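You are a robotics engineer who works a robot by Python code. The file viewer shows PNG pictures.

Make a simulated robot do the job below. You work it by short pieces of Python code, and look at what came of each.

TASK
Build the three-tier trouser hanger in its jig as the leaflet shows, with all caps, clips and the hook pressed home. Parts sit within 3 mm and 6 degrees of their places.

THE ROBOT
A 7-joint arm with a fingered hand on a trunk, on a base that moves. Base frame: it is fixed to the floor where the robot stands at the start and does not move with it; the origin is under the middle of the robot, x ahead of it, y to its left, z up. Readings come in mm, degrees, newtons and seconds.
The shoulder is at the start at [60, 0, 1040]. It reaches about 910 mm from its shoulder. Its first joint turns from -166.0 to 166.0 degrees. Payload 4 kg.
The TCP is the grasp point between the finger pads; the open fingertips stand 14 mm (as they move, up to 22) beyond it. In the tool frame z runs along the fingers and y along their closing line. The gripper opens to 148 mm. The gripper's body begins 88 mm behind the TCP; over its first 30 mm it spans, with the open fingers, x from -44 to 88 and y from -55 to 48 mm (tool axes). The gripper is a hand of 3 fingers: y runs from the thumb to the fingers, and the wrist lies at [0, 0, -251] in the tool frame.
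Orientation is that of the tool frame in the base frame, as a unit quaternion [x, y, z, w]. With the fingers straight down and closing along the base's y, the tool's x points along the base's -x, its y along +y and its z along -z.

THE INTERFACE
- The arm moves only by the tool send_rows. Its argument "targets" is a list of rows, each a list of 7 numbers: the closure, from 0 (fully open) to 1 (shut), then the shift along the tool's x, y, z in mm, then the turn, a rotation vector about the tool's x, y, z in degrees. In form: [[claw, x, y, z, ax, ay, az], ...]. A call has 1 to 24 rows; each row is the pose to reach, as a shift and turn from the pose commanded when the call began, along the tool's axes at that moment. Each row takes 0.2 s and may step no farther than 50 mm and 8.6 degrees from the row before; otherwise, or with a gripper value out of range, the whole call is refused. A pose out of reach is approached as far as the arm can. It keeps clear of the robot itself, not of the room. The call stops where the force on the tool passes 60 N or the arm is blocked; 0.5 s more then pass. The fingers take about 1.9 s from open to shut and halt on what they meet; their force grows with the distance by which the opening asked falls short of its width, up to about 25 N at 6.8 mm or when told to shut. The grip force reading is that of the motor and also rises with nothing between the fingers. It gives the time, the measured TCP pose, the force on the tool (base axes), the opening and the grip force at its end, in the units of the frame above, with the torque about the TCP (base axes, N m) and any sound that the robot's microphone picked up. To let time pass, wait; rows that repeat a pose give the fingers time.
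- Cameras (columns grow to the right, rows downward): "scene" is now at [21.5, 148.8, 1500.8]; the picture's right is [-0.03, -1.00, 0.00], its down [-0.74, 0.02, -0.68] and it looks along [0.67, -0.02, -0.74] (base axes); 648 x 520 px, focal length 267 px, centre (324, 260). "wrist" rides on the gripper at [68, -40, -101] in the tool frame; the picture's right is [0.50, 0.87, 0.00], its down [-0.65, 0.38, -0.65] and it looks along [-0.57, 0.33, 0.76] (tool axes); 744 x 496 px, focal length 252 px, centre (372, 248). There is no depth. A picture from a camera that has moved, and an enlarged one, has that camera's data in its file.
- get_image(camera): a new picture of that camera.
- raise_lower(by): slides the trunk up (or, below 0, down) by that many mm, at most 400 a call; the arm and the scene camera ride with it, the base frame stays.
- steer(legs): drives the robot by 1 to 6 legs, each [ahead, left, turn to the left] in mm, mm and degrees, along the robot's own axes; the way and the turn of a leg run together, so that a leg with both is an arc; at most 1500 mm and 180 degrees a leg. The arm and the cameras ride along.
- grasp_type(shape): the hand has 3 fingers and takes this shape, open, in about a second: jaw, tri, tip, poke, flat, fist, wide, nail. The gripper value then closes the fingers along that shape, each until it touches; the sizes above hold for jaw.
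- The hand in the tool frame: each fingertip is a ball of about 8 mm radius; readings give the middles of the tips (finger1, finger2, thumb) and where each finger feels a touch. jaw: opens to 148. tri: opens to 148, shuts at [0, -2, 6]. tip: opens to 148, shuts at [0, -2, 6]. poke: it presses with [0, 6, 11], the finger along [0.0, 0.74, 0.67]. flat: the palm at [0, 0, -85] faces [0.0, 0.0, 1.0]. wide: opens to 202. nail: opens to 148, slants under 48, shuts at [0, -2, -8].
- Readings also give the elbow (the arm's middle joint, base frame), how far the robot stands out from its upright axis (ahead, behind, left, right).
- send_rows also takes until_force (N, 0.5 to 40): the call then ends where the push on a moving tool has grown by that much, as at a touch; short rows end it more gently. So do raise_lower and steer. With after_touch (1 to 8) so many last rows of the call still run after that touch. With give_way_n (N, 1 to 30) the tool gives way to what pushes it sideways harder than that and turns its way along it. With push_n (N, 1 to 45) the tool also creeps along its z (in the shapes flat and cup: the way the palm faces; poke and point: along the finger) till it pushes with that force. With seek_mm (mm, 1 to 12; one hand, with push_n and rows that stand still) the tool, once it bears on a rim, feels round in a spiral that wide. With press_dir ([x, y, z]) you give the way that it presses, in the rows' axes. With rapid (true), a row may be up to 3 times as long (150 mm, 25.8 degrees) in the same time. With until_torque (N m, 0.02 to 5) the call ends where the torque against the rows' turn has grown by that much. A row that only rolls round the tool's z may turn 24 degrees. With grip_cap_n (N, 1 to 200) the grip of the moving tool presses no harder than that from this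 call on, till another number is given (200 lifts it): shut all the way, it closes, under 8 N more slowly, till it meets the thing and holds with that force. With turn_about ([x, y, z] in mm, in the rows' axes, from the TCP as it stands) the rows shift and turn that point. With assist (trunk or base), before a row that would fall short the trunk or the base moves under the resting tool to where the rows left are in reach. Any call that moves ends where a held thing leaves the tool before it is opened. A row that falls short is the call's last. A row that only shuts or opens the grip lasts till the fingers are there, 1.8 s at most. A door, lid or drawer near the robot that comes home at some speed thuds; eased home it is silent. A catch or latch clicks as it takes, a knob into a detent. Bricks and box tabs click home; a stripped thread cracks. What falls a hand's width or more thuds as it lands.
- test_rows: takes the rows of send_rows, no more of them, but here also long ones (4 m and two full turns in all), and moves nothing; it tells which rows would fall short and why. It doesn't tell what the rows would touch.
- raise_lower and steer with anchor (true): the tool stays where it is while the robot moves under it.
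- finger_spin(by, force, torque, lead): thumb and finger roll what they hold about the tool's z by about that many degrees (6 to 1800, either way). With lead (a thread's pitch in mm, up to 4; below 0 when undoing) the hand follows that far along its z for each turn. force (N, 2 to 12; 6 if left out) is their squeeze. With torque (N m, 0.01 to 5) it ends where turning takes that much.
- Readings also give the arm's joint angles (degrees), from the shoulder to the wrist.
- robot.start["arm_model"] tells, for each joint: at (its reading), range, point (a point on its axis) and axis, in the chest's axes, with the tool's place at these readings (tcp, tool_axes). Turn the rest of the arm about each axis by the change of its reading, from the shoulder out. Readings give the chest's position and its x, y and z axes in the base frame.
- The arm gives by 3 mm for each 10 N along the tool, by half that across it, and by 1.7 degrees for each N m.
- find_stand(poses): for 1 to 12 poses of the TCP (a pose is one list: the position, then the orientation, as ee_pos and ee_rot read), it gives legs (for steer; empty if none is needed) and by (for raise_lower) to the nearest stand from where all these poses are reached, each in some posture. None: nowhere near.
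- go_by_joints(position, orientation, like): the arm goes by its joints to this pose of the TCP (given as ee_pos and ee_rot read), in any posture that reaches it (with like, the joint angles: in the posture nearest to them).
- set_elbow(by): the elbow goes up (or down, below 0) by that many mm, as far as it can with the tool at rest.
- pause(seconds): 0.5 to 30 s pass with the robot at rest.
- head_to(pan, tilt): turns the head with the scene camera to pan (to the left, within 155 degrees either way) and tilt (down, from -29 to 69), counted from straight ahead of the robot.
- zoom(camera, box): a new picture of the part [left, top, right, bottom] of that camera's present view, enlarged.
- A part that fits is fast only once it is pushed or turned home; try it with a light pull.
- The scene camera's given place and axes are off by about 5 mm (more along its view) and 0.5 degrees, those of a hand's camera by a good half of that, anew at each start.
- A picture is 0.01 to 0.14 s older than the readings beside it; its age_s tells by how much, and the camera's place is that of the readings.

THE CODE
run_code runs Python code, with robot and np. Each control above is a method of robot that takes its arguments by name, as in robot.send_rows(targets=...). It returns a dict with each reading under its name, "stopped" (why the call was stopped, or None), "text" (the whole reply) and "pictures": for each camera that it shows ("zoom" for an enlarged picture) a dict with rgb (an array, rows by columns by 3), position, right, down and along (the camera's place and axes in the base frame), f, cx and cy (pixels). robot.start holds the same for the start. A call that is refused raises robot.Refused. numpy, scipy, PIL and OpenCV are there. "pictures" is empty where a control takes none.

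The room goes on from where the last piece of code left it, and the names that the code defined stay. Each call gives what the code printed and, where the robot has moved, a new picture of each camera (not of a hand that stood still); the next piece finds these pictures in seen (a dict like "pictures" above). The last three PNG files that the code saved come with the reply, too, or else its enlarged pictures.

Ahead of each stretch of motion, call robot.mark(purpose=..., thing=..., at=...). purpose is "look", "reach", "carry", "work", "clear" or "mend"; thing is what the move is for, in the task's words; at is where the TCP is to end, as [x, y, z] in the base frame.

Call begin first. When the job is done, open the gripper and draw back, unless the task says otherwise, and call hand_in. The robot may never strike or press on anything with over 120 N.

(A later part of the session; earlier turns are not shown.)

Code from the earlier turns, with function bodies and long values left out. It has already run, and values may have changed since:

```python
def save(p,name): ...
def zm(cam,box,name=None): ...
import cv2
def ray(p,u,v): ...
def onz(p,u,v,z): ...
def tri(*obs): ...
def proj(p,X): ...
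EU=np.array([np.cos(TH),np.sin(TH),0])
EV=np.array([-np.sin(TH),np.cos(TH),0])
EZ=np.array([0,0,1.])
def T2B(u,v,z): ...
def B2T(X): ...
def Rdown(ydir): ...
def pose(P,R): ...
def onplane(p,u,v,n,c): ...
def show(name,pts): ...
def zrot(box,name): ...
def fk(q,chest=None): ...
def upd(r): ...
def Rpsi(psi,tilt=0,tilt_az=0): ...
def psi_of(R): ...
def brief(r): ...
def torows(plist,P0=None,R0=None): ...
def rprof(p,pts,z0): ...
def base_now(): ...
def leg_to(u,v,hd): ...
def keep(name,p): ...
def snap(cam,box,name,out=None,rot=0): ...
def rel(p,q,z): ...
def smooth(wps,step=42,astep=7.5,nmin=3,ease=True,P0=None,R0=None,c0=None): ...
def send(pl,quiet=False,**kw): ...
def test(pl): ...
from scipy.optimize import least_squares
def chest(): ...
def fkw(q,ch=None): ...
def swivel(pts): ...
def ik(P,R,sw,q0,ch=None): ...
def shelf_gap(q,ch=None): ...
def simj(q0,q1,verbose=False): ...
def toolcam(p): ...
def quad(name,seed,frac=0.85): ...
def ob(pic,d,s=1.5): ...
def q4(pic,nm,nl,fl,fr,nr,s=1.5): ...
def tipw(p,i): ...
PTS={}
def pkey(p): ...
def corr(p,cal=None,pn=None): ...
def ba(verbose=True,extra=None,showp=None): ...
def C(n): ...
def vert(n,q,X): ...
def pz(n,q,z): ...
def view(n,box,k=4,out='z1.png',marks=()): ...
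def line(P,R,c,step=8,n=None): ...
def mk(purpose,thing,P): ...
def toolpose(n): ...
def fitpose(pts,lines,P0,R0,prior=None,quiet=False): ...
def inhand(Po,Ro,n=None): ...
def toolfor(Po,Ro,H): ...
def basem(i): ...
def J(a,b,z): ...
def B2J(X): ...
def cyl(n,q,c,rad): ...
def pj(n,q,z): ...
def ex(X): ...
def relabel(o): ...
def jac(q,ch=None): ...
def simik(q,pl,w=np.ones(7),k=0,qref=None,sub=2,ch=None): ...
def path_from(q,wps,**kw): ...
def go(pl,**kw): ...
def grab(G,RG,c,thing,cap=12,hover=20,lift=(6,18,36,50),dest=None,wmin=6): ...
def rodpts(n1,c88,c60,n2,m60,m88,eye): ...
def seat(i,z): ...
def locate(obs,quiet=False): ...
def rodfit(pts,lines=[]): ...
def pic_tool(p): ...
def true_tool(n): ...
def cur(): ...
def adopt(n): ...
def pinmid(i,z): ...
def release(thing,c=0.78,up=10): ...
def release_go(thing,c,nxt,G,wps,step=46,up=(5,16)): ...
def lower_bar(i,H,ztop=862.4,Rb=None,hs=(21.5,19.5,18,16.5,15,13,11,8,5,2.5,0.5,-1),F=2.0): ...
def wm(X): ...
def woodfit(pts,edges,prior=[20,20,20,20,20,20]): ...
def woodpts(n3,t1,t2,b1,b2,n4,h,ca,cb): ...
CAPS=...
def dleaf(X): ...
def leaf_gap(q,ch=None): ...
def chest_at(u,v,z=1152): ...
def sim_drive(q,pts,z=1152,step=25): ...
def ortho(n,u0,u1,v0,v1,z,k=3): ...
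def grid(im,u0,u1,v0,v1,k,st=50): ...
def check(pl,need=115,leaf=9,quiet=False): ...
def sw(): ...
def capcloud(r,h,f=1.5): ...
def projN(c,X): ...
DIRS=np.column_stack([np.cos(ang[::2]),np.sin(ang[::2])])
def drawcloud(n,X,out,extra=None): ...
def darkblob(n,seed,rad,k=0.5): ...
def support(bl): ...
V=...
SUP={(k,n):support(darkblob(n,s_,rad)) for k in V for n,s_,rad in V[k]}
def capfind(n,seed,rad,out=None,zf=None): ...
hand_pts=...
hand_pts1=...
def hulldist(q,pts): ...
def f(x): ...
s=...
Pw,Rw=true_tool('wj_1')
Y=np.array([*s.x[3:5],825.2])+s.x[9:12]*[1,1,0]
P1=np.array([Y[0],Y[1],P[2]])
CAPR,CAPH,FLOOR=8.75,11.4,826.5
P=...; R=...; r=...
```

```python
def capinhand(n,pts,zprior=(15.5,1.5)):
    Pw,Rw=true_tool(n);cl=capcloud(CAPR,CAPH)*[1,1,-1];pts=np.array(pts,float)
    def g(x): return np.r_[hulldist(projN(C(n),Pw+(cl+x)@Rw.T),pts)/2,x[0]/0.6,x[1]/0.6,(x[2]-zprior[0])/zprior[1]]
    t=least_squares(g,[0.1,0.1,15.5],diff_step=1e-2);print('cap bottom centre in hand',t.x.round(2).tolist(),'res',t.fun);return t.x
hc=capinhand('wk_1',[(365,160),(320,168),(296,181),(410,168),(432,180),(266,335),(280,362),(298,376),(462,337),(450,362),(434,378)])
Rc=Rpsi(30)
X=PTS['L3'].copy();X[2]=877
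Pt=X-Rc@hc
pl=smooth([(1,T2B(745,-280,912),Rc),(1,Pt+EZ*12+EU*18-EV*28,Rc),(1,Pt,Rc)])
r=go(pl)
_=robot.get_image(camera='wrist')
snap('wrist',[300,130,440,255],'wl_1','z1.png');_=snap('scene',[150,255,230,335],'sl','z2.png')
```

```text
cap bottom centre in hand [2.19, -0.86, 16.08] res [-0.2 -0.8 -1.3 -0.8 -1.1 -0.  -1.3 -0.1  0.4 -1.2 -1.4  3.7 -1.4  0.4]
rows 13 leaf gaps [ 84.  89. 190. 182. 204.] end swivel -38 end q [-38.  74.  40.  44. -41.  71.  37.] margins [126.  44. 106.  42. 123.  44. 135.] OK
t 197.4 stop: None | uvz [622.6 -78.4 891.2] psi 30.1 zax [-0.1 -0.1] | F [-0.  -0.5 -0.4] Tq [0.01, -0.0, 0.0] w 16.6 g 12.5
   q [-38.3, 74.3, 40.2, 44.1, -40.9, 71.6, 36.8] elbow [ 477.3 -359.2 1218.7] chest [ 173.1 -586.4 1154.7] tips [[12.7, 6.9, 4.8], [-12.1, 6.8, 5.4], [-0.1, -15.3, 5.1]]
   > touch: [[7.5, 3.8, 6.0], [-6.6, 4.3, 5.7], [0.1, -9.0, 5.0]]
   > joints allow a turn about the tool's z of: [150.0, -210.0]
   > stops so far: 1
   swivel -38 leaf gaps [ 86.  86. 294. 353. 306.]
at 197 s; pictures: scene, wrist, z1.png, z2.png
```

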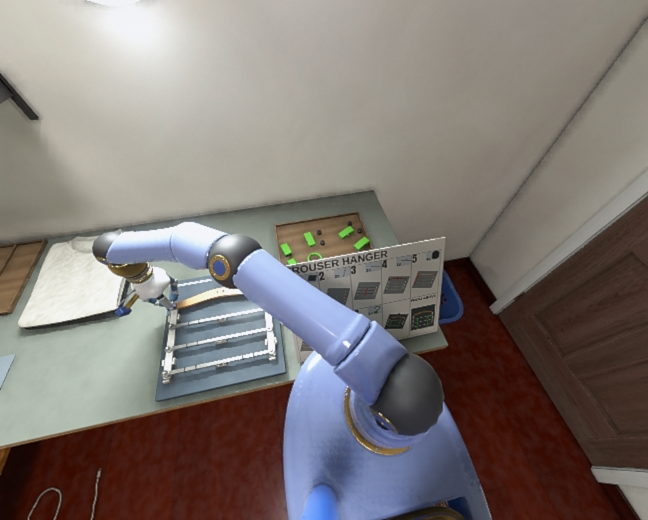

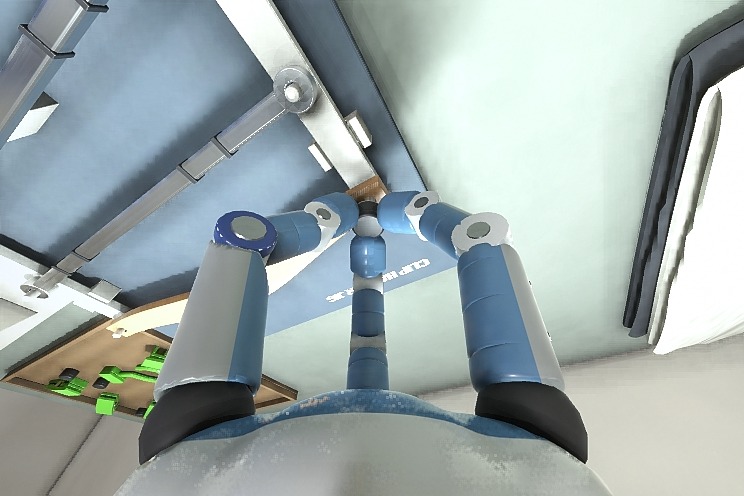

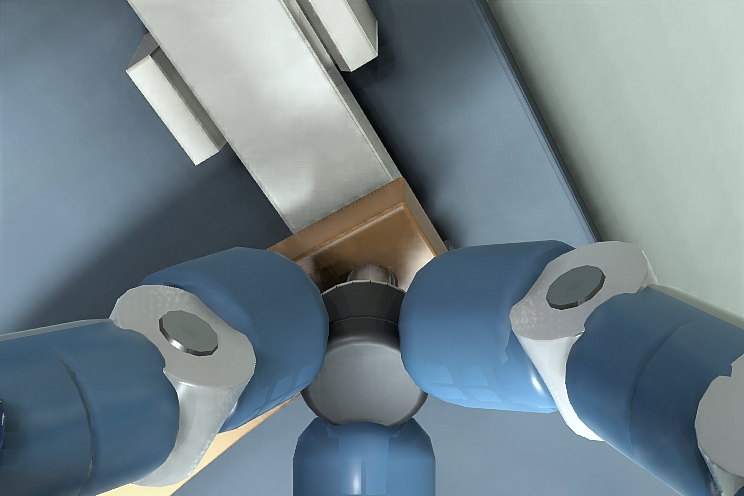

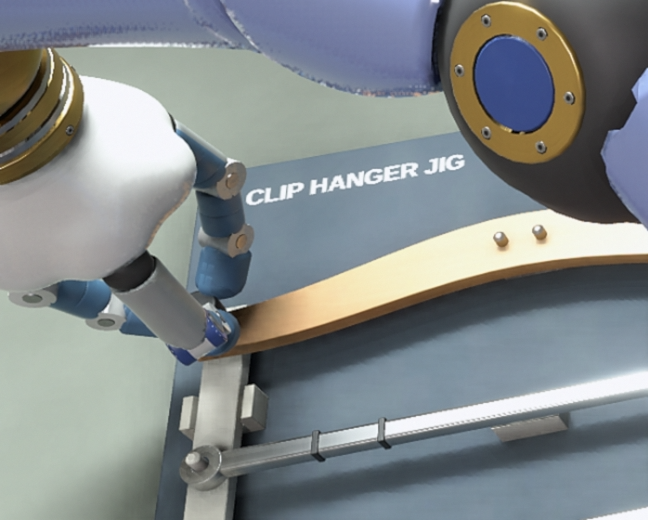

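```python
CAPR,CAPH,FLOOR=9.0,11.7,823.2
def capinhand(n,pts,zprior=(18.8,1.2)):
    Pw,Rw=true_tool(n);cl=capcloud(CAPR,CAPH)*[1,1,-1];pts=np.array(pts,float)
    def g(x): return np.r_[hulldist(projN(C(n),Pw+(cl+x)@Rw.T),pts)/2,x[0]/0.5,x[1]/0.5,(x[2]-zprior[0])/zprior[1]]
    def jac_(x): return np.column_stack([(g(x+d)-g(x-d))/0.1 for d in np.eye(3)*0.05])
    t=least_squares(g,[0.,0.,zprior[0]],jac=jac_);print('cap bottom centre in hand',t.x.round(2).tolist(),'res',t.fun);return t.x
hc=capinhand('wk_1',[(365,160),(320,168),(296,181),(410,168),(432,180),(266,335),(280,362),(298,376),(462,337),(450,362),(434,378)])
snap('wrist',[320,175,420,255],'wl_2','z1.png');snap('wrist',[255,55,385,180],'wl_3','z2.png');_=snap('wrist',[0,255,150,355],'wl_4','z3.png')
for k in ('L2','cf_nr','cf_fr','cf_fl'): print(k,proj(C('wl_3'),PTS[k]))
for k in ('R2','R3'): print(k,proj(C('wl_4'),PTS[k]))
print('L3 at wood top',proj(C('wl_2'),PTS['L3']-EZ*6.6))
```

```text
cap bottom centre in hand [0.72, -0.04, 18.68] res [ 0.2 -0.4 -0.9 -0.4 -0.7  0.4 -0.9  0.2  0.8 -0.9 -1.1  1.4 -0.1 -0.1]
L2 [256.3 163.7]
cf_nr [323. 375.]
cf_fr [395.1 469.9]
cf_fl [574.5 361.3]
R2 [123.8 226.6]
R3 [572.2 412.5]
L3 at wood top [368.3 174.2]
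at 197 s; pictures: z1.png, z2.png, z3.png
```

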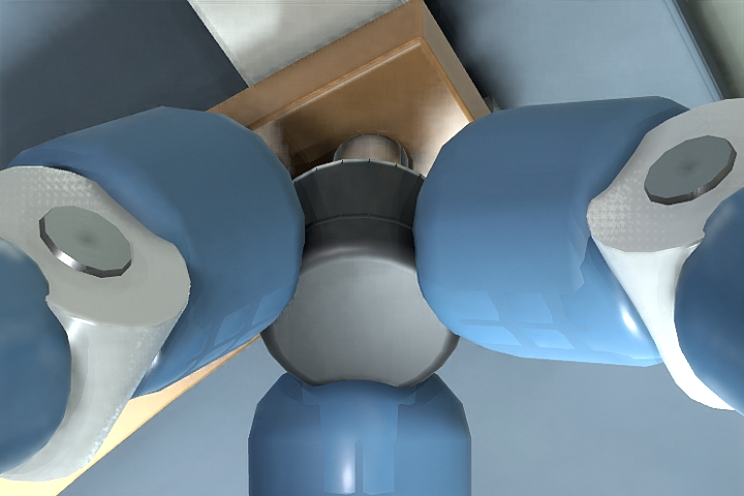

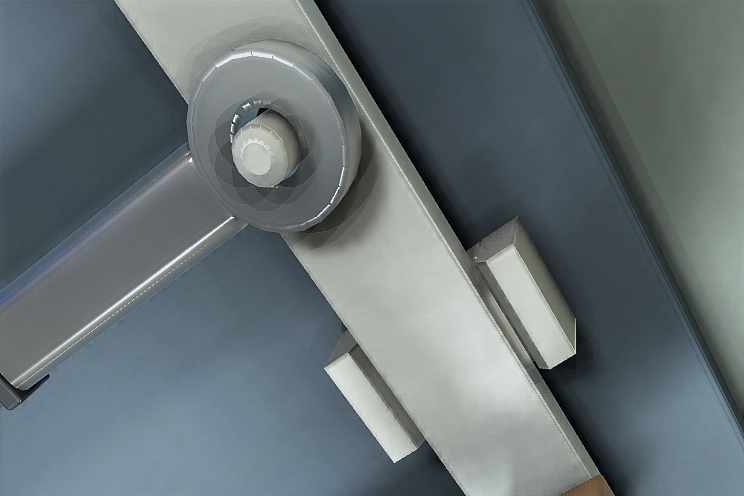

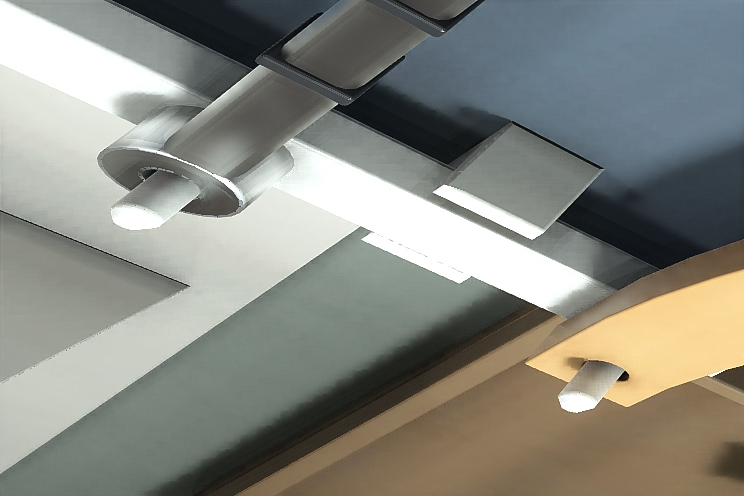

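```python
locate([('wl_3','L2',256,158,2),('wl_3','cf_nr',324,368,2),('wl_3','cf_fr',394,463,2),('wl_3','cf_fl',576,353,2),('wl_4','R2',128,222,3),('wl_4','R3',573,406,3)])
Pw,Rw=adopt('wl_2')
hc=capinhand('wl_2',[(361,159),(316,167),(294,179),(406,167),(425,177),(262,333),(277,360),(295,374),(459,336),(447,360),(431,376)])
print('cap',B2J(Pw+Rw@hc),'pin',B2J(PTS['L3']),'pin seen',pj('wl_2',(371,163),862.4))
X=PTS['L3'].copy();X[2]=862.4
Pt=X-Rc@hc;print(B2T(Pt),B2T(Pw))
r=send([(1,Pt+EZ*h,Rc) for h in (9,8,7,6,5,4,3,2,1,0,-1,-2)],until_force=4)
P,R=cur();print('cap bottom',B2J(P+R@hc))
_=snap('wrist',[320,175,420,255],'wm_2','z1.png')
```

```text
pose error [0.5, -0.36, 0.6] [-0.05, -0.09, -0.04] res [ 0.2 -1.  -0.4  0.4  0.7  0.5 -0.6  0.9 -0.4 -0.4  0.6  0.3]
cap bottom centre in hand [0.54, -0.26, 18.94] res [ 0.3 -0.5 -0.9 -0.2 -0.3  0.1 -0.6  0.5  0.5 -0.8 -0.9  1.1 -0.5  0.1]
cap [ 99.5 136.1 872.9] pin [ 97.9 137.6 869. ] pin seen [ 97.8 137.9 862.4]
[621.4 -78.6 881.3] [623.  -80.1 891.9]
t 200.5 stop: stopped in row 12: the force on the tool changed by as much as was asked; the commanded pose now lies on the row's line, as far along as the tool got | uvz [621.6 -76.6 881.5] psi 30.0 zax [0. 0.] | F [ 0.1 -0.4  2.4] Tq [-0.0, -0.01, 0.01] w 16.1 g 11.9
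   q [-38.9, 75.5, 39.8, 43.2, -41.0, 71.0, 36.8] elbow [ 478.2 -356.  1213. ] chest [ 173.  -586.6 1154.7] tips [[13.1, 7.2, 5.3], [-11.0, 6.3, 4.5], [-0.1, -15.3, 5.1]]
   > touch: [[7.9, 3.9, 4.8], [-7.3, 3.4, 5.9], [-0.4, -8.8, 5.5]]
   > joints allow a turn about the tool's z of: [150.0, -210.0]
   > stops so far: 1
   > stopped in row 12: the force on the tool changed by as much as was asked; the commanded pose now lies on the row's line, as far along as the tool got
cap bottom [ 97.8 139.1 863. ]
at 200 s; pictures: scene, wrist, z1.png
```

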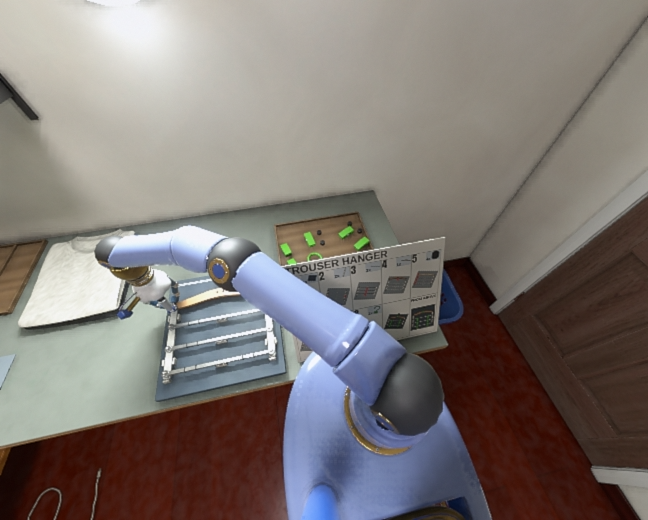

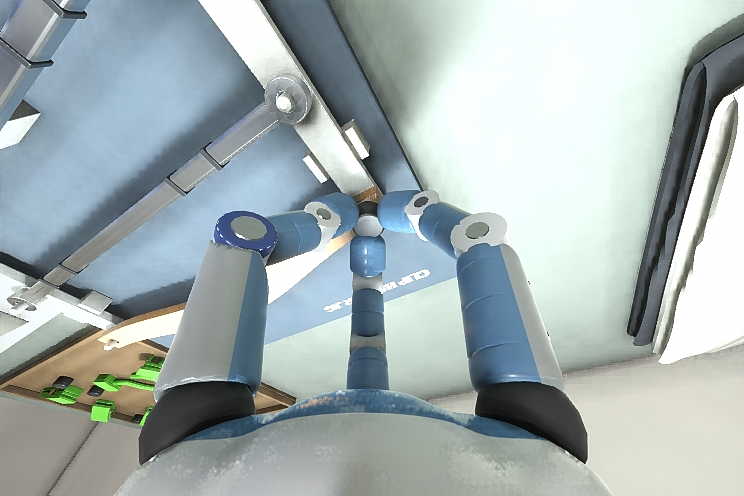

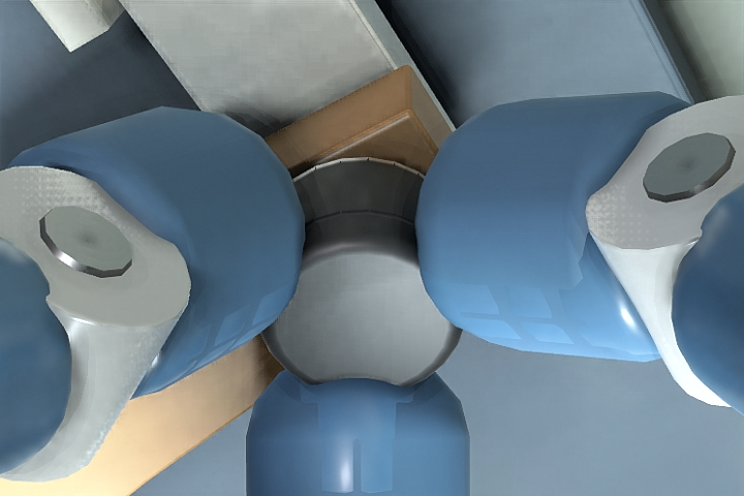

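```python
P,R=cur();mk('work','first left cap',P-EZ*1)
r=send([(1,P-EZ*h,R) for h in (0.5,1.5,2.5,3.5,4.5,5.5,6.5,7.5,8.5)],until_force=18,grip_cap_n=22)
P,R=cur();print('cap bottom',B2J(P+R@hc));print(r['text'])
_=snap('wrist',[320,175,420,255],'wn_2','z1.png')
```

```text
t 202.5 stop: None | uvz [622.1 -77.1 877.1] psi 30.1 zax [ 0.1 -0.1] | F [2.9 0.7 6.9] Tq [-0.05, -0.08, 0.05] w 16.7 g 22.3
   q [-39.1, 76.1, 39.6, 42.6, -41.0, 70.7, 36.6] elbow [ 476.7 -352.6 1207. ] chest [ 173.  -586.9 1154.8] tips [[12.1, 6.4, 5.2], [-11.0, 6.3, 4.5], [0.2, -14.0, 4.1]]
   > touch: [[7.9, 4.6, 4.3], [-7.8, 3.5, 4.8], [0.9, -8.1, 4.1]]
   > joints allow a turn about the tool's z of: [150.0, -210.0]
   > stops so far: 1
cap bottom [ 99.3 138.2 858.3]
time: 202.5
ee_pos: [623.8, 61.5, 877.1]
ee_rot: [0.4, 0.916, 0.0, 0.001]
ft_force: [2.7, 1.3, 6.9]
wrist_torque: [-0.03, -0.09, 0.05]
width: 16.7
grasp_force: 22.3
shape: jaw
fingertips: [[12.1, 6.4, 5.2], [-11.0, 6.3, 4.5], [0.2, -14.0, 4.1]]
touch: [[7.9, 4.6, 4.3], [-7.8, 3.5, 4.8], [0.9, -8.1, 4.1]]
joint angles: [-39.1, 76.1, 39.6, 42.6, -41.0, 70.7, 36.6]
elbow: [542.6, -239.2, 1207.0]
joints allow a turn about the tool's z of: [150.0, -210.0]
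trunk travel left (down, up): [-590.0, 0.0]
robot x, y, heading: [297.5, -531.7, 13.1]
stands out: [507.0, 330.0, 569.0, 313.0]
chest position: [297.8, -534.5, 1154.8]
chest axes: [[0.9743, 0.2252, 0.0001], [-0.2252, 0.9743, 0.0003], [0.0, -0.0003, 1.0]]
head pan, tilt: [-11.9, 55.1]
stops so far: 1
at 202 s; pictures: scene, wrist, z1.png
```

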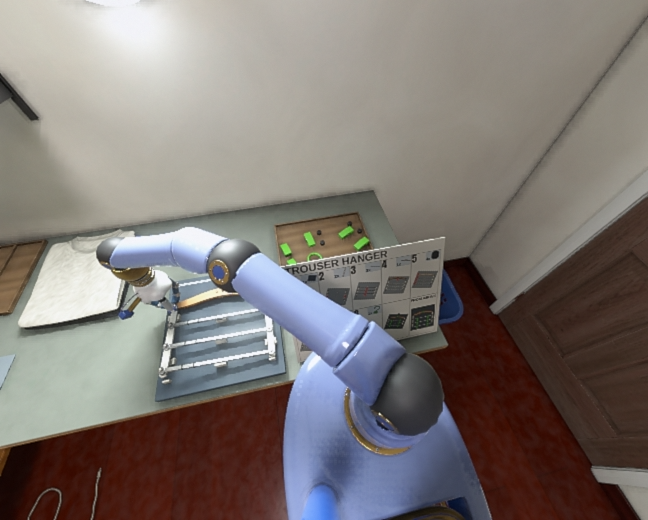

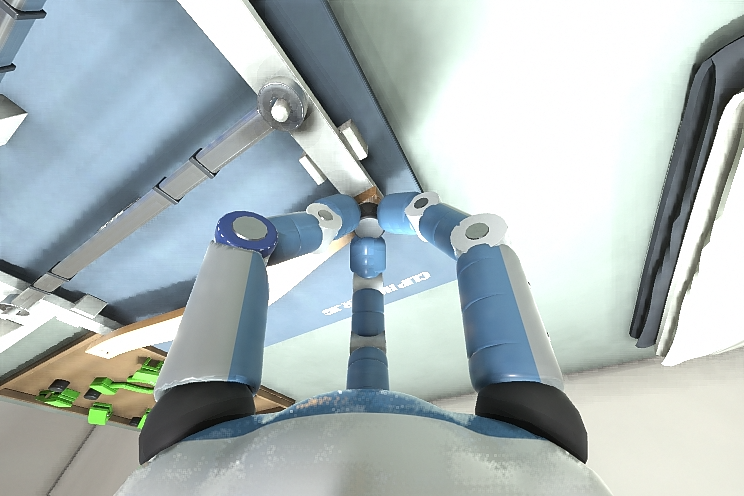

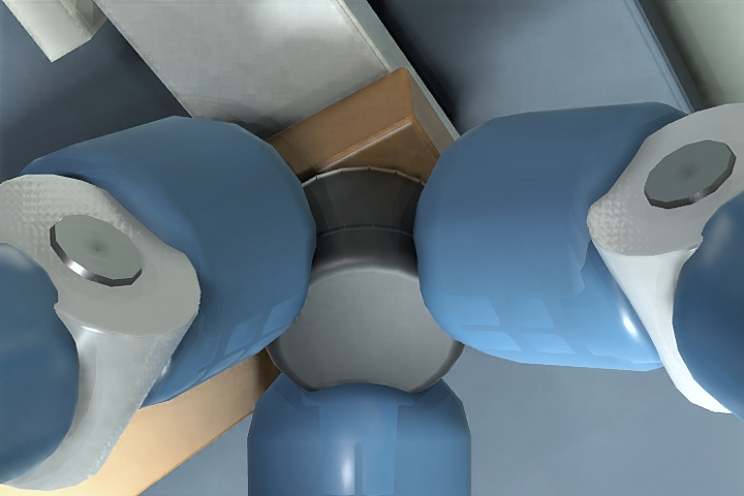

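```python
snap('scene',[145,290,255,400],'sn','z1.png');snap('wrist',[160,0,400,200],'wn_3','z2.png');_=snap('wrist',[0,240,200,380],'wn_4','z3.png')
```

```text
at 202 s; pictures: z1.png, z2.png, z3.png
```

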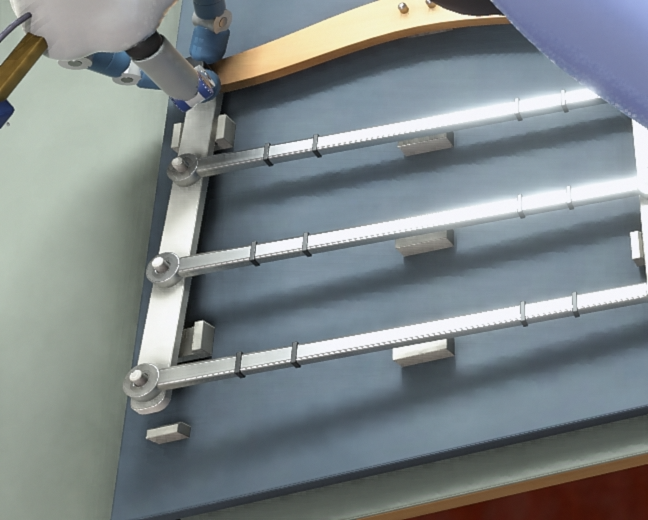

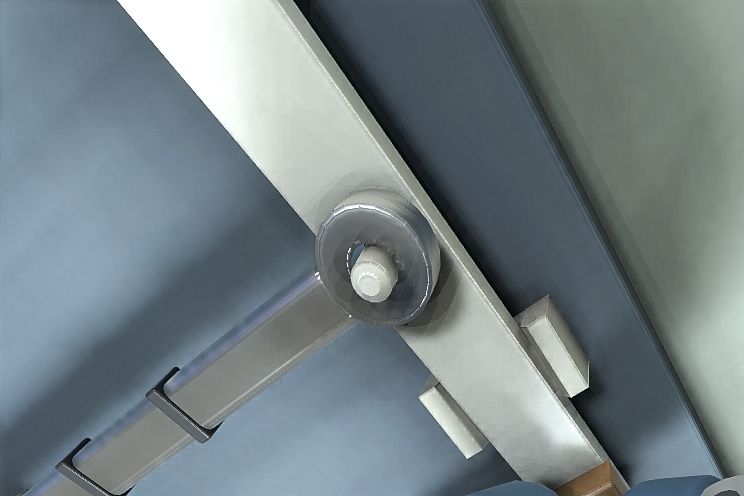

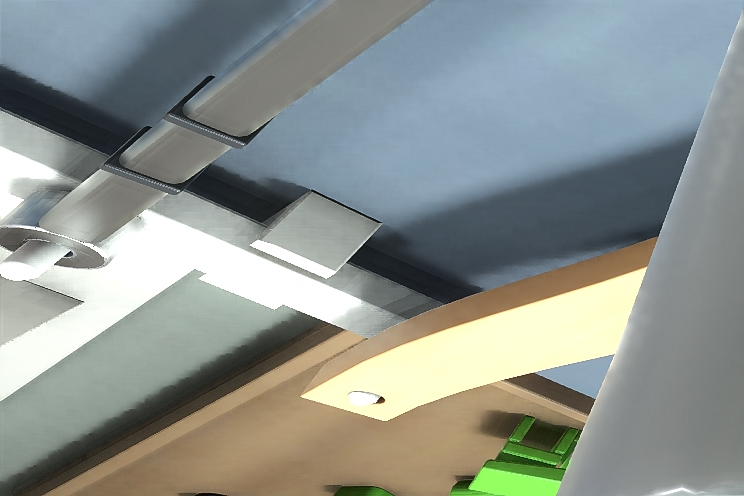

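```python
P,R=cur();mk('mend','left rail back into its cradles',Pt)
d=Pt+EZ*0.3-P;d=np.array([d[0]*0.6,d[1]*0.6,0]);print(B2T(d))
# the command lies 8.5 mm under the first touch, the tool 4.5 mm
r=send([(1,P+d*min(1,h/6)+EZ*h,R) for h in (1,2,3,4,4.8,5.6,6.3,7,7.6,8.2)])
P,R=cur();print('cap bottom',B2J(P+R@hc))
snap('scene',[145,290,255,400],'so','z1.png');snap('wrist',[320,175,420,255],'wo_2','z2.png');_=snap('wrist',[0,240,200,380],'wo_4','z3.png')
```

```text
[-0.8 -0.3  0. ]
t 204.6 stop: None | uvz [620.4 -77.2 881.8] psi 30.1 zax [-0.1 -0.1] | F [ 2.8 -0.3  2. ] Tq [-0.02, -0.08, -0.01] w 16.7 g 21.4
   q [-38.8, 75.2, 39.6, 43.9, -40.8, 70.6, 37.1] elbow [ 476.  -355.9 1214. ] chest [ 173.1 -586.4 1154.7] tips [[12.1, 6.4, 5.2], [-11.0, 6.3, 4.5], [0.2, -14.0, 4.1]]
   > touch: [[8.0, 4.7, 5.0], [-6.9, 4.1, 5.0], [-0.3, -9.5, 4.8]]
   > joints allow a turn about the tool's z of: [150.0, -210.0]
   > stops so far: 1
cap bottom [ 97.5 138.4 862.4]
at 205 s; pictures: scene, wrist, z1.png, z2.png, z3.png
```

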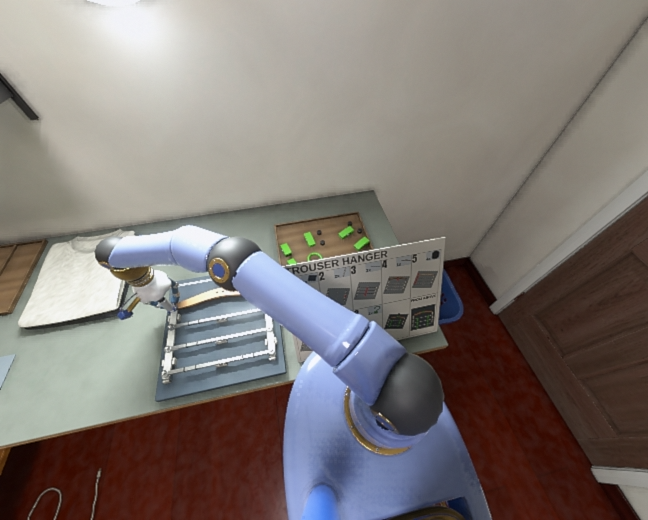

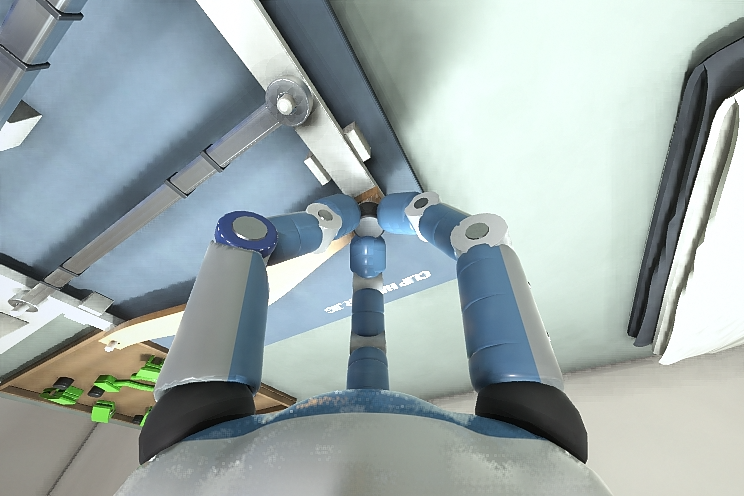

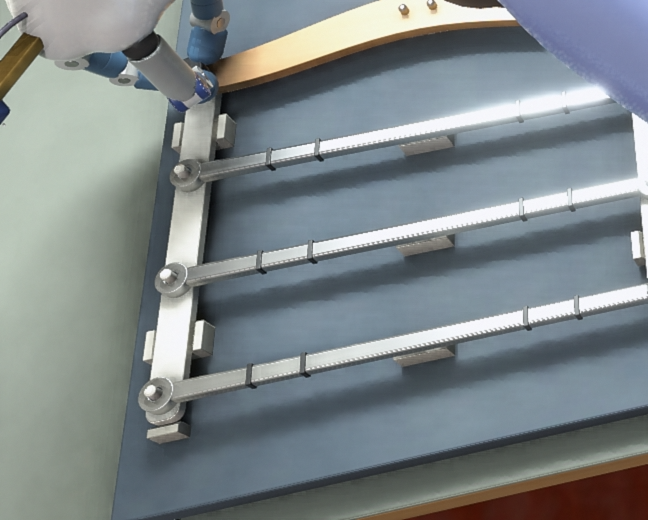

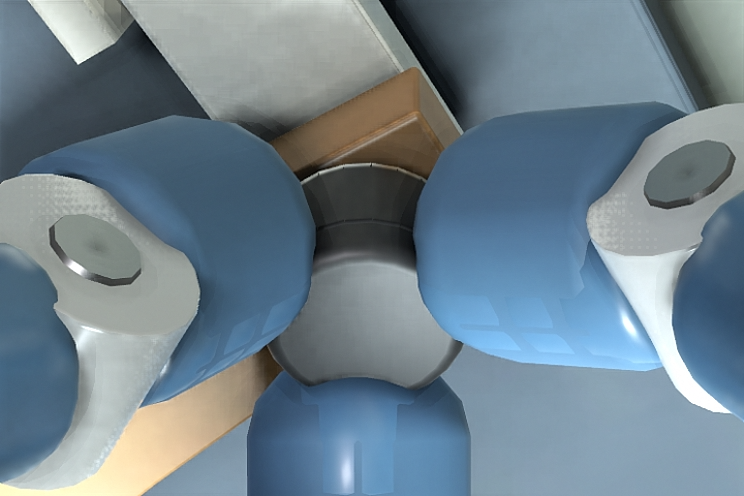

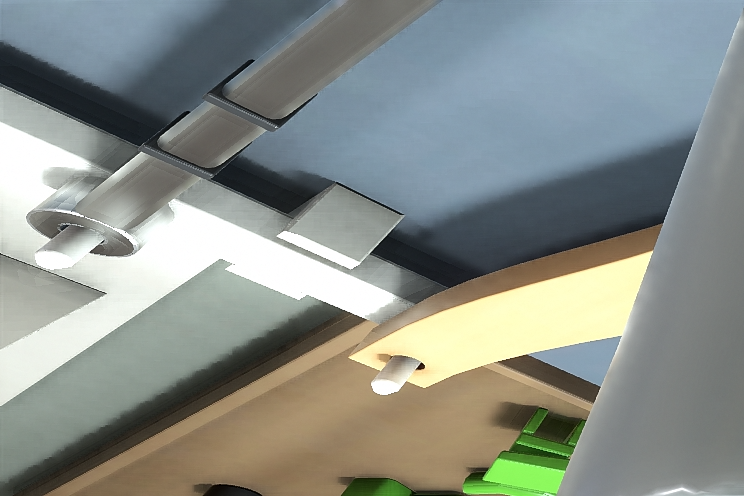

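```python
snap('wrist',[290,110,440,230],'wp_a','z1.png')
P,R=cur();mk('work','first left cap',P+EZ*2.5)
r=send([(1,P+EU*0.4+EZ*h,R) for h in (0.8,1.6,2.4,3.2,3.2,3.2,3.2)])
P,R=cur();print('cap bottom',B2J(P+R@hc))
_=snap('wrist',[290,110,440,230],'wp_b','z2.png');_=snap('scene',[145,290,255,400],'sp','z3.png')
```

```text
t 206.7 stop: None | uvz [620.2 -77.7 885.6] psi 30.1 zax [-0.1 -0.1] | F [ 0.7  0.  -0.7] Tq [0.02, 0.03, 0.0] w 16.7 g 22.3
   q [-38.8, 74.8, 39.6, 43.9, -40.6, 71.0, 37.0] elbow [ 474.3 -356.4 1216.2] chest [ 173.  -586.4 1154.7] tips [[12.1, 6.4, 5.2], [-11.0, 6.3, 4.5], [0.2, -14.0, 4.1]]
   > mean force: [0.22, -0.07, -0.31]
   > touch: [[8.1, 4.2, 4.8], [-6.4, 4.0, 5.5], [-0.2, -9.0, 5.2]]
   > joints allow a turn about the tool's z of: [150.0, -210.0]
   > stops so far: 1
cap bottom [ 96.7 138.6 866.7]
at 207 s; pictures: scene, wrist, z1.png, z2.png, z3.png
```

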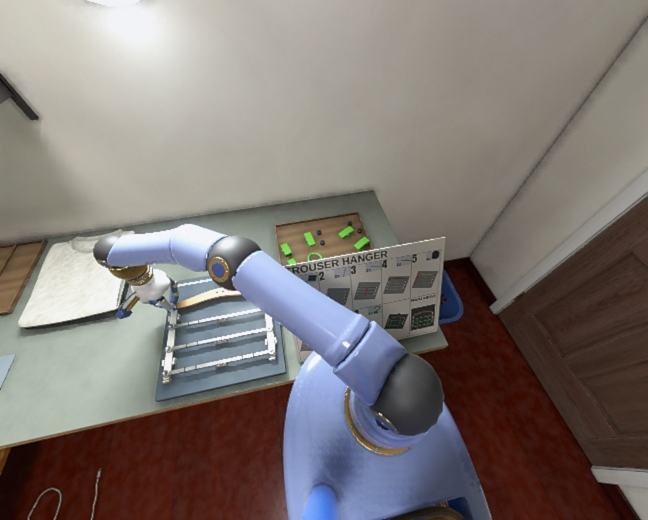

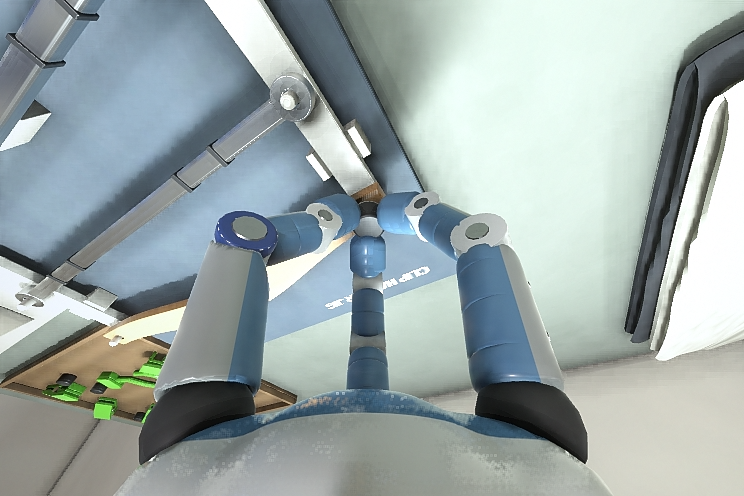

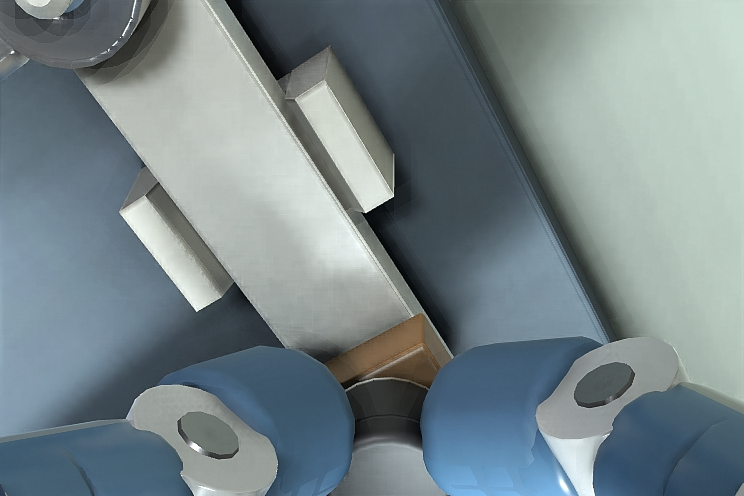

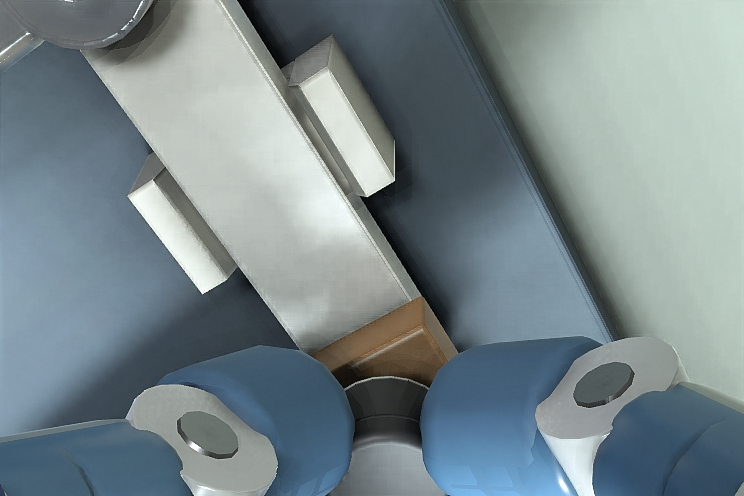

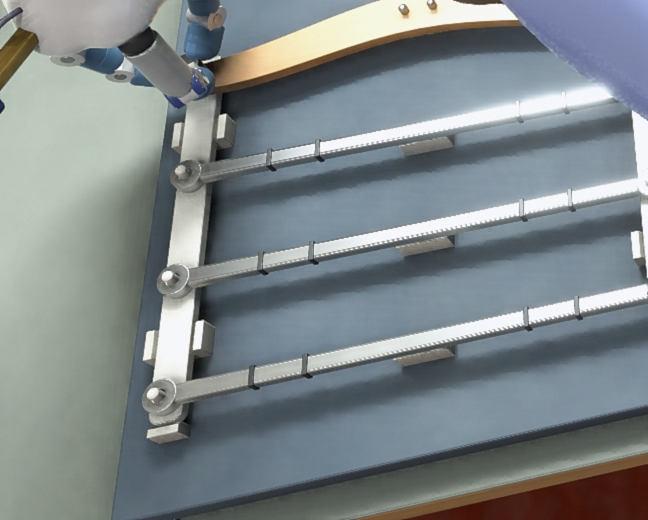

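```python
P,R=cur();mk('mend','first left cap',Pt)
z0=(P+R@hc)[2]
r=send([(1,P+EZ*h,R) for h in (2.5,5,6,5,2.5,0,-1.5,-2.8,-3.6)],until_force=3,grip_cap_n=12)
P,R=cur();print('cap bottom',B2J(P+R@hc))
_=snap('wrist',[290,110,440,230],'wq_b','z2.png')
box=(610,935,-760,-390)
snap('scene',[270,205,380,270],'sq','z1.png')
for k,q in {'c2':(237,191),'c3':(285,228),'c4':(326,131),'c5':(389,150),'c6':(420,270),'c8':(468,301)}.items():
    CAPS[k]=onz(C('sY_tray2'),*q,FLOOR+6);CAPS[k][2]=FLOOR;print(k,B2T(CAPS[k]))
```

```text
t 208.7 stop: None | uvz [619.9 -76.9 882.7] psi 30.0 zax [-0.1  0.1] | F [0.1 0.7 0.1] Tq [0.0, 0.02, 0.0] w 15.8 g 12.3
   q [-39.0, 75.2, 39.4, 43.5, -40.5, 70.8, 36.8] elbow [ 476.9 -354.2 1213.4] chest [ 173.1 -586.4 1154.8] tips [[12.1, 6.4, 5.2], [-11.9, 6.2, 4.8], [-0.3, -13.7, 4.0]]
   > touch: [[8.0, 4.2, 5.6], [-7.0, 3.4, 6.9], [0.5, -8.1, 4.5]]
   > joints allow a turn about the tool's z of: [150.0, -210.0]
   > stops so far: 1
cap bottom [ 96.6 138.9 863.5]
c2 [ 849.  -568.5  823.2]
c3 [ 797.5 -571.1  823.2]
c4 [ 868.8 -693.5  823.2]
c5 [ 825.2 -722.8  823.2]
c6 [ 711.2 -631.4  823.2]
c8 [ 669.4 -637.8  823.2]
at 209 s; pictures: scene, wrist, z2.png, z1.png
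```

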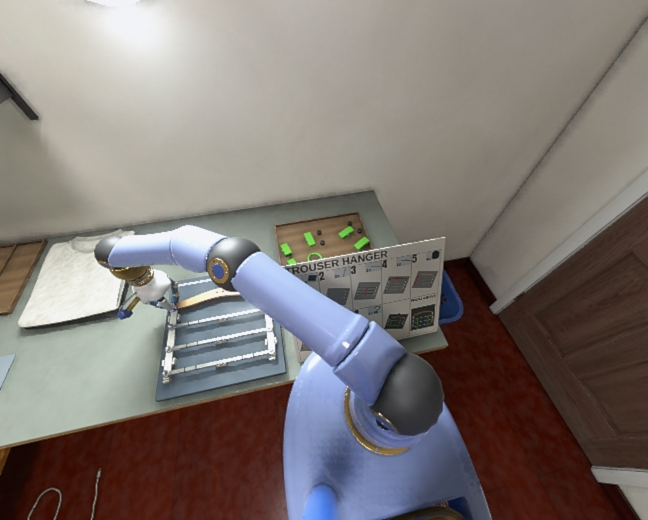

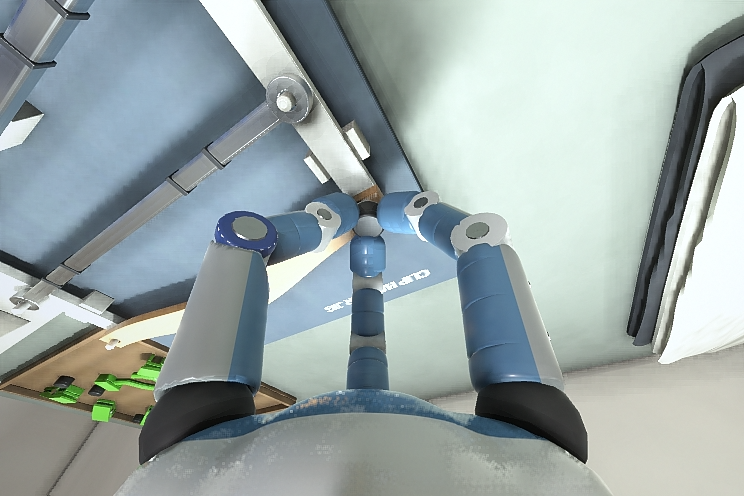

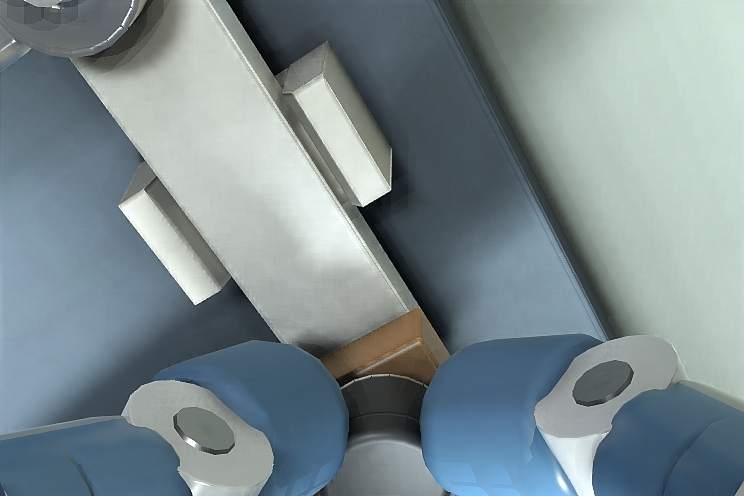

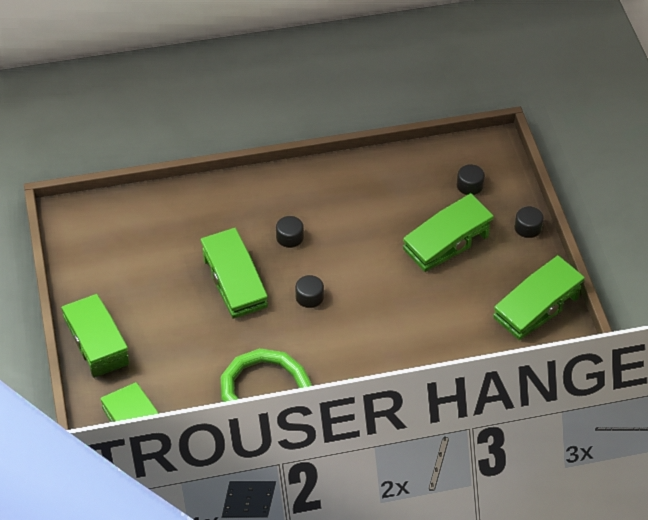

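```python
for k,a,b in [('k3 far right',(234,228),(217,194)),('k3 near right',(267,297),(266,237)),('k4',(472,194),(354,138)),('k4b',(493,218),(378,148)),('k4 jaw',(403,238),(319,180)),('k5',(558,256),(441,166)),('k5b',(584,277),(471,174)),('k5 jaw',(495,304),(416,210))]:
    Y,e=tri((C('sq'),*a),(C('sY_tray2'),*b));print(k,B2T(Y),np.round(e,1))
def poly(n,qs,zs): return np.array([pz(n,q,z)[:2] for q,z in zip(qs,np.broadcast_to(zs,len(qs)))])
OBST={'k1':(poly('sq',[(62,306),(97,294),(127,345),(91,361)],[840,840,846,846]),846),
'k3':(poly('sq',[(201,239),(234,228),(267,297),(232,311)],[846,846,840,840]),846),
'k4':(poly('sq',[(403,238),(472,194),(493,218),(424,262)],[840,846,846,840]),846),
'k5':(poly('sq',[(495,304),(558,256),(584,277),(520,329)],[840,846,846,840]),846),
'k2':(poly('sY_tray2',[(213,331),(231,314),(299,342),(280,360)],[840,840,846,846]),846),
'k6':(poly('sY_tray2',[(463,248),(516,245),(535,264),(476,268)],[846,840,840,846]),846),
'hookbase':(poly('sY_tray2',[(363,281),(388,276),(402,304),(376,310)],838),838),
'hook':(poly('sY_tray2',[(276,290),(295,273),(325,277),(365,297),(330,317),(290,315)],829),830)}
for k,(p,z) in OBST.items(): print(k,p.round(0).tolist())
TR=[pz('sY_tray2',q,831) for q in [(27,203),(322,76),(610,287),(297,452)]];print(TR)
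print('inner',[pz('sq',q,831) for q in [(36,191),(516,114),(597,328)]])
```

```text
k3 far right [ 844.1 -531.   845.5] [0.1 0.1]
k3 near right [ 794.  -542.7  834.5] [0.3 0.3]
k4 [ 841.4 -685.7  845.4] [0.5 0.5]
k4b [ 822.1 -694.6  843.7] [0.9 0.9]
k4 jaw [ 825.1 -636.9  832.1] [0.5 0.5]
k5 [ 782.6 -726.   843. ] [0.1 0.1]
k5b [ 762.2 -736.3  845.2] [0.5 0.5]
k5 jaw [ 760.8 -680.3  832.3] [0.6 0.6]
k1 [[807.0, -417.0], [813.0, -440.0], [765.0, -453.0], [758.0, -430.0]]
k3 [[839.0, -509.0], [844.0, -531.0], [789.0, -542.0], [783.0, -519.0]]
k4 [[819.0, -635.0], [841.0, -686.0], [819.0, -693.0], [797.0, -643.0]]
k5 [[756.0, -678.0], [780.0, -725.0], [761.0, -736.0], [734.0, -688.0]]
k2 [[736.0, -425.0], [742.0, -450.0], [694.0, -468.0], [688.0, -442.0]]
k6 [[705.0, -659.0], [690.0, -708.0], [668.0, -704.0], [685.0, -650.0]]
hookbase [[720.0, -570.0], [715.0, -592.0], [688.0, -578.0], [693.0, -555.0]]
hook [[750.0, -512.0], [756.0, -540.0], [742.0, -558.0], [711.0, -569.0], [709.0, -528.0], [725.0, -502.0]]
[array([ 919.7, -400. ,  831. ]), array([ 923.5, -745.2,  831. ]), array([ 626.2, -747.9,  831. ]), array([ 623.3, -403. ,  831. ])]
inner [array([ 914.4, -410.6,  831. ]), array([ 919.7, -738.4,  831. ]), array([ 731.9, -737.4,  831. ])]
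at 209 s; pictures: none, as the robot has not moved
```

```python
zj_,zs_=834,845
OBST.update({'k1':(poly('sq',[(62,306),(97,294),(127,345),(91,361)],[zj_,zj_,zs_,zs_]),845),
'k3':(poly('sq',[(201,239),(234,228),(267,297),(232,311)],[zs_,zs_,zj_,zj_]),845),
'k4':(poly('sq',[(403,238),(472,194),(493,218),(424,262)],[zj_,zs_,zs_,zj_]),845),
'k5':(poly('sq',[(495,304),(558,256),(584,277),(520,329)],[zj_,zs_,zs_,zj_]),845),
'k2':(poly('sY_tray2',[(213,331),(231,314),(299,342),(280,360)],[zj_,zj_,zs_,zs_]),845),
'k6':(poly('sY_tray2',[(463,248),(516,245),(535,264),(476,268)],[zs_,zj_,zj_,zs_]),845)})
OBST.update({'rimL':(np.array([[622,-402],[920,-401],[920,-409],[622,-410]]),831.5),'rimN':(np.array([[622,-402],[630,-402],[633,-747],[625,-747]]),831.5),
'rimR':(np.array([[625,-739],[924,-737],[924,-745],[625,-747]]),831.5),'rimF':(np.array([[913,-401],[920,-401],[924,-745],[917,-745]]),831.5)})
for k in ('c2','c3','c4','c5','c6','c8'): c=B2T(CAPS[k]);OBST[k]=(c[:2]+9*DIRS[::2],835)
for k in ('k1','k2','k3','k4','k5','k6'): print(k,OBST[k][0].round(0).tolist())
def digit_gap(c,psi,rtip=22,skip=(),ztip=FLOOR+9.5,slant=38):
    best=(1e9,None)
    for az in (psi+180,psi+60,psi-60):
        e=np.array([np.cos(np.radians(az)),np.sin(np.radians(az))])
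        for h in (0,4,8,12,18,26):
            p=c[:2]+e*(rtip+h*np.tan(np.radians(slant)));z=ztip+h
            for k,(pg,zt) in OBST.items():
                if k in skip: continue
                d=-cv2.pointPolygonTest(pg.astype(np.float32),(float(p[0]),float(p[1])),True)
                g=np.hypot(max(d,0),max(0,z-zt))-9.5
                if g<best[0]: best=(round(g,1),k)
    return best
for k in ('c2','c3','c4','c5','c6','c8'):
    print(k,[(p,float(digit_gap(B2T(CAPS[k]),p,skip=(k,))[0])) for p in range(-30,90,10)])
```

```text
k1 [[812.0, -417.0], [818.0, -440.0], [766.0, -453.0], [758.0, -430.0]]
k2 [[738.0, -431.0], [745.0, -456.0], [694.0, -469.0], [688.0, -443.0]]
k3 [[840.0, -509.0], [844.0, -531.0], [794.0, -543.0], [787.0, -520.0]]
k4 [[824.0, -637.0], [842.0, -686.0], [820.0, -694.0], [802.0, -645.0]]
k5 [[760.0, -680.0], [781.0, -725.0], [762.0, -736.0], [738.0, -690.0]]
k6 [[706.0, -660.0], [692.0, -717.0], [671.0, -712.0], [685.0, -651.0]]
c2 [(-30, 4.6), (-20, 9.2), (-10, 6.9), (0, 5.5), (10, 5.9), (20, 2.4), (30, -2.1), (40, -3.6), (50, -3.5), (60, -3.1), (70, -1.7), (80, 0.9)]
c3 [(-30, 9.3), (-20, 3.9), (-10, -0.7), (0, -4.0), (10, -7.4), (20, -9.5), (30, -9.5), (40, -8.2), (50, -3.0), (60, 1.8), (70, 5.9), (80, 8.1)]
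c4 [(-30, -7.4), (-20, -9.5), (-10, -9.0), (0, -4.0), (10, 1.3), (20, 6.6), (30, 6.3), (40, 6.4), (50, 8.6), (60, 7.4), (70, 2.0), (80, -2.9)]
c5 [(-30, -8.3), (-20, -8.3), (-10, -8.3), (0, -8.3), (10, -8.3), (20, -8.2), (30, -9.5), (40, -9.5), (50, -8.3), (60, -8.3), (70, -8.3), (80, -8.3)]
c6 [(-30, -3.8), (-20, 1.1), (-10, 1.3), (0, -1.2), (10, -1.8), (20, -0.6), (30, -5.0), (40, -8.8), (50, -9.5), (60, -9.5), (70, -9.5), (80, -8.9)]
c8 [(-30, 1.7), (-20, -3.5), (-10, -8.3), (0, -9.5), (10, -9.5), (20, -9.5), (30, -6.8), (40, -2.0), (50, 1.3), (60, -1.2), (70, -1.8), (80, -0.6)]
at 209 s; pictures: none, as the robot has not moved
```

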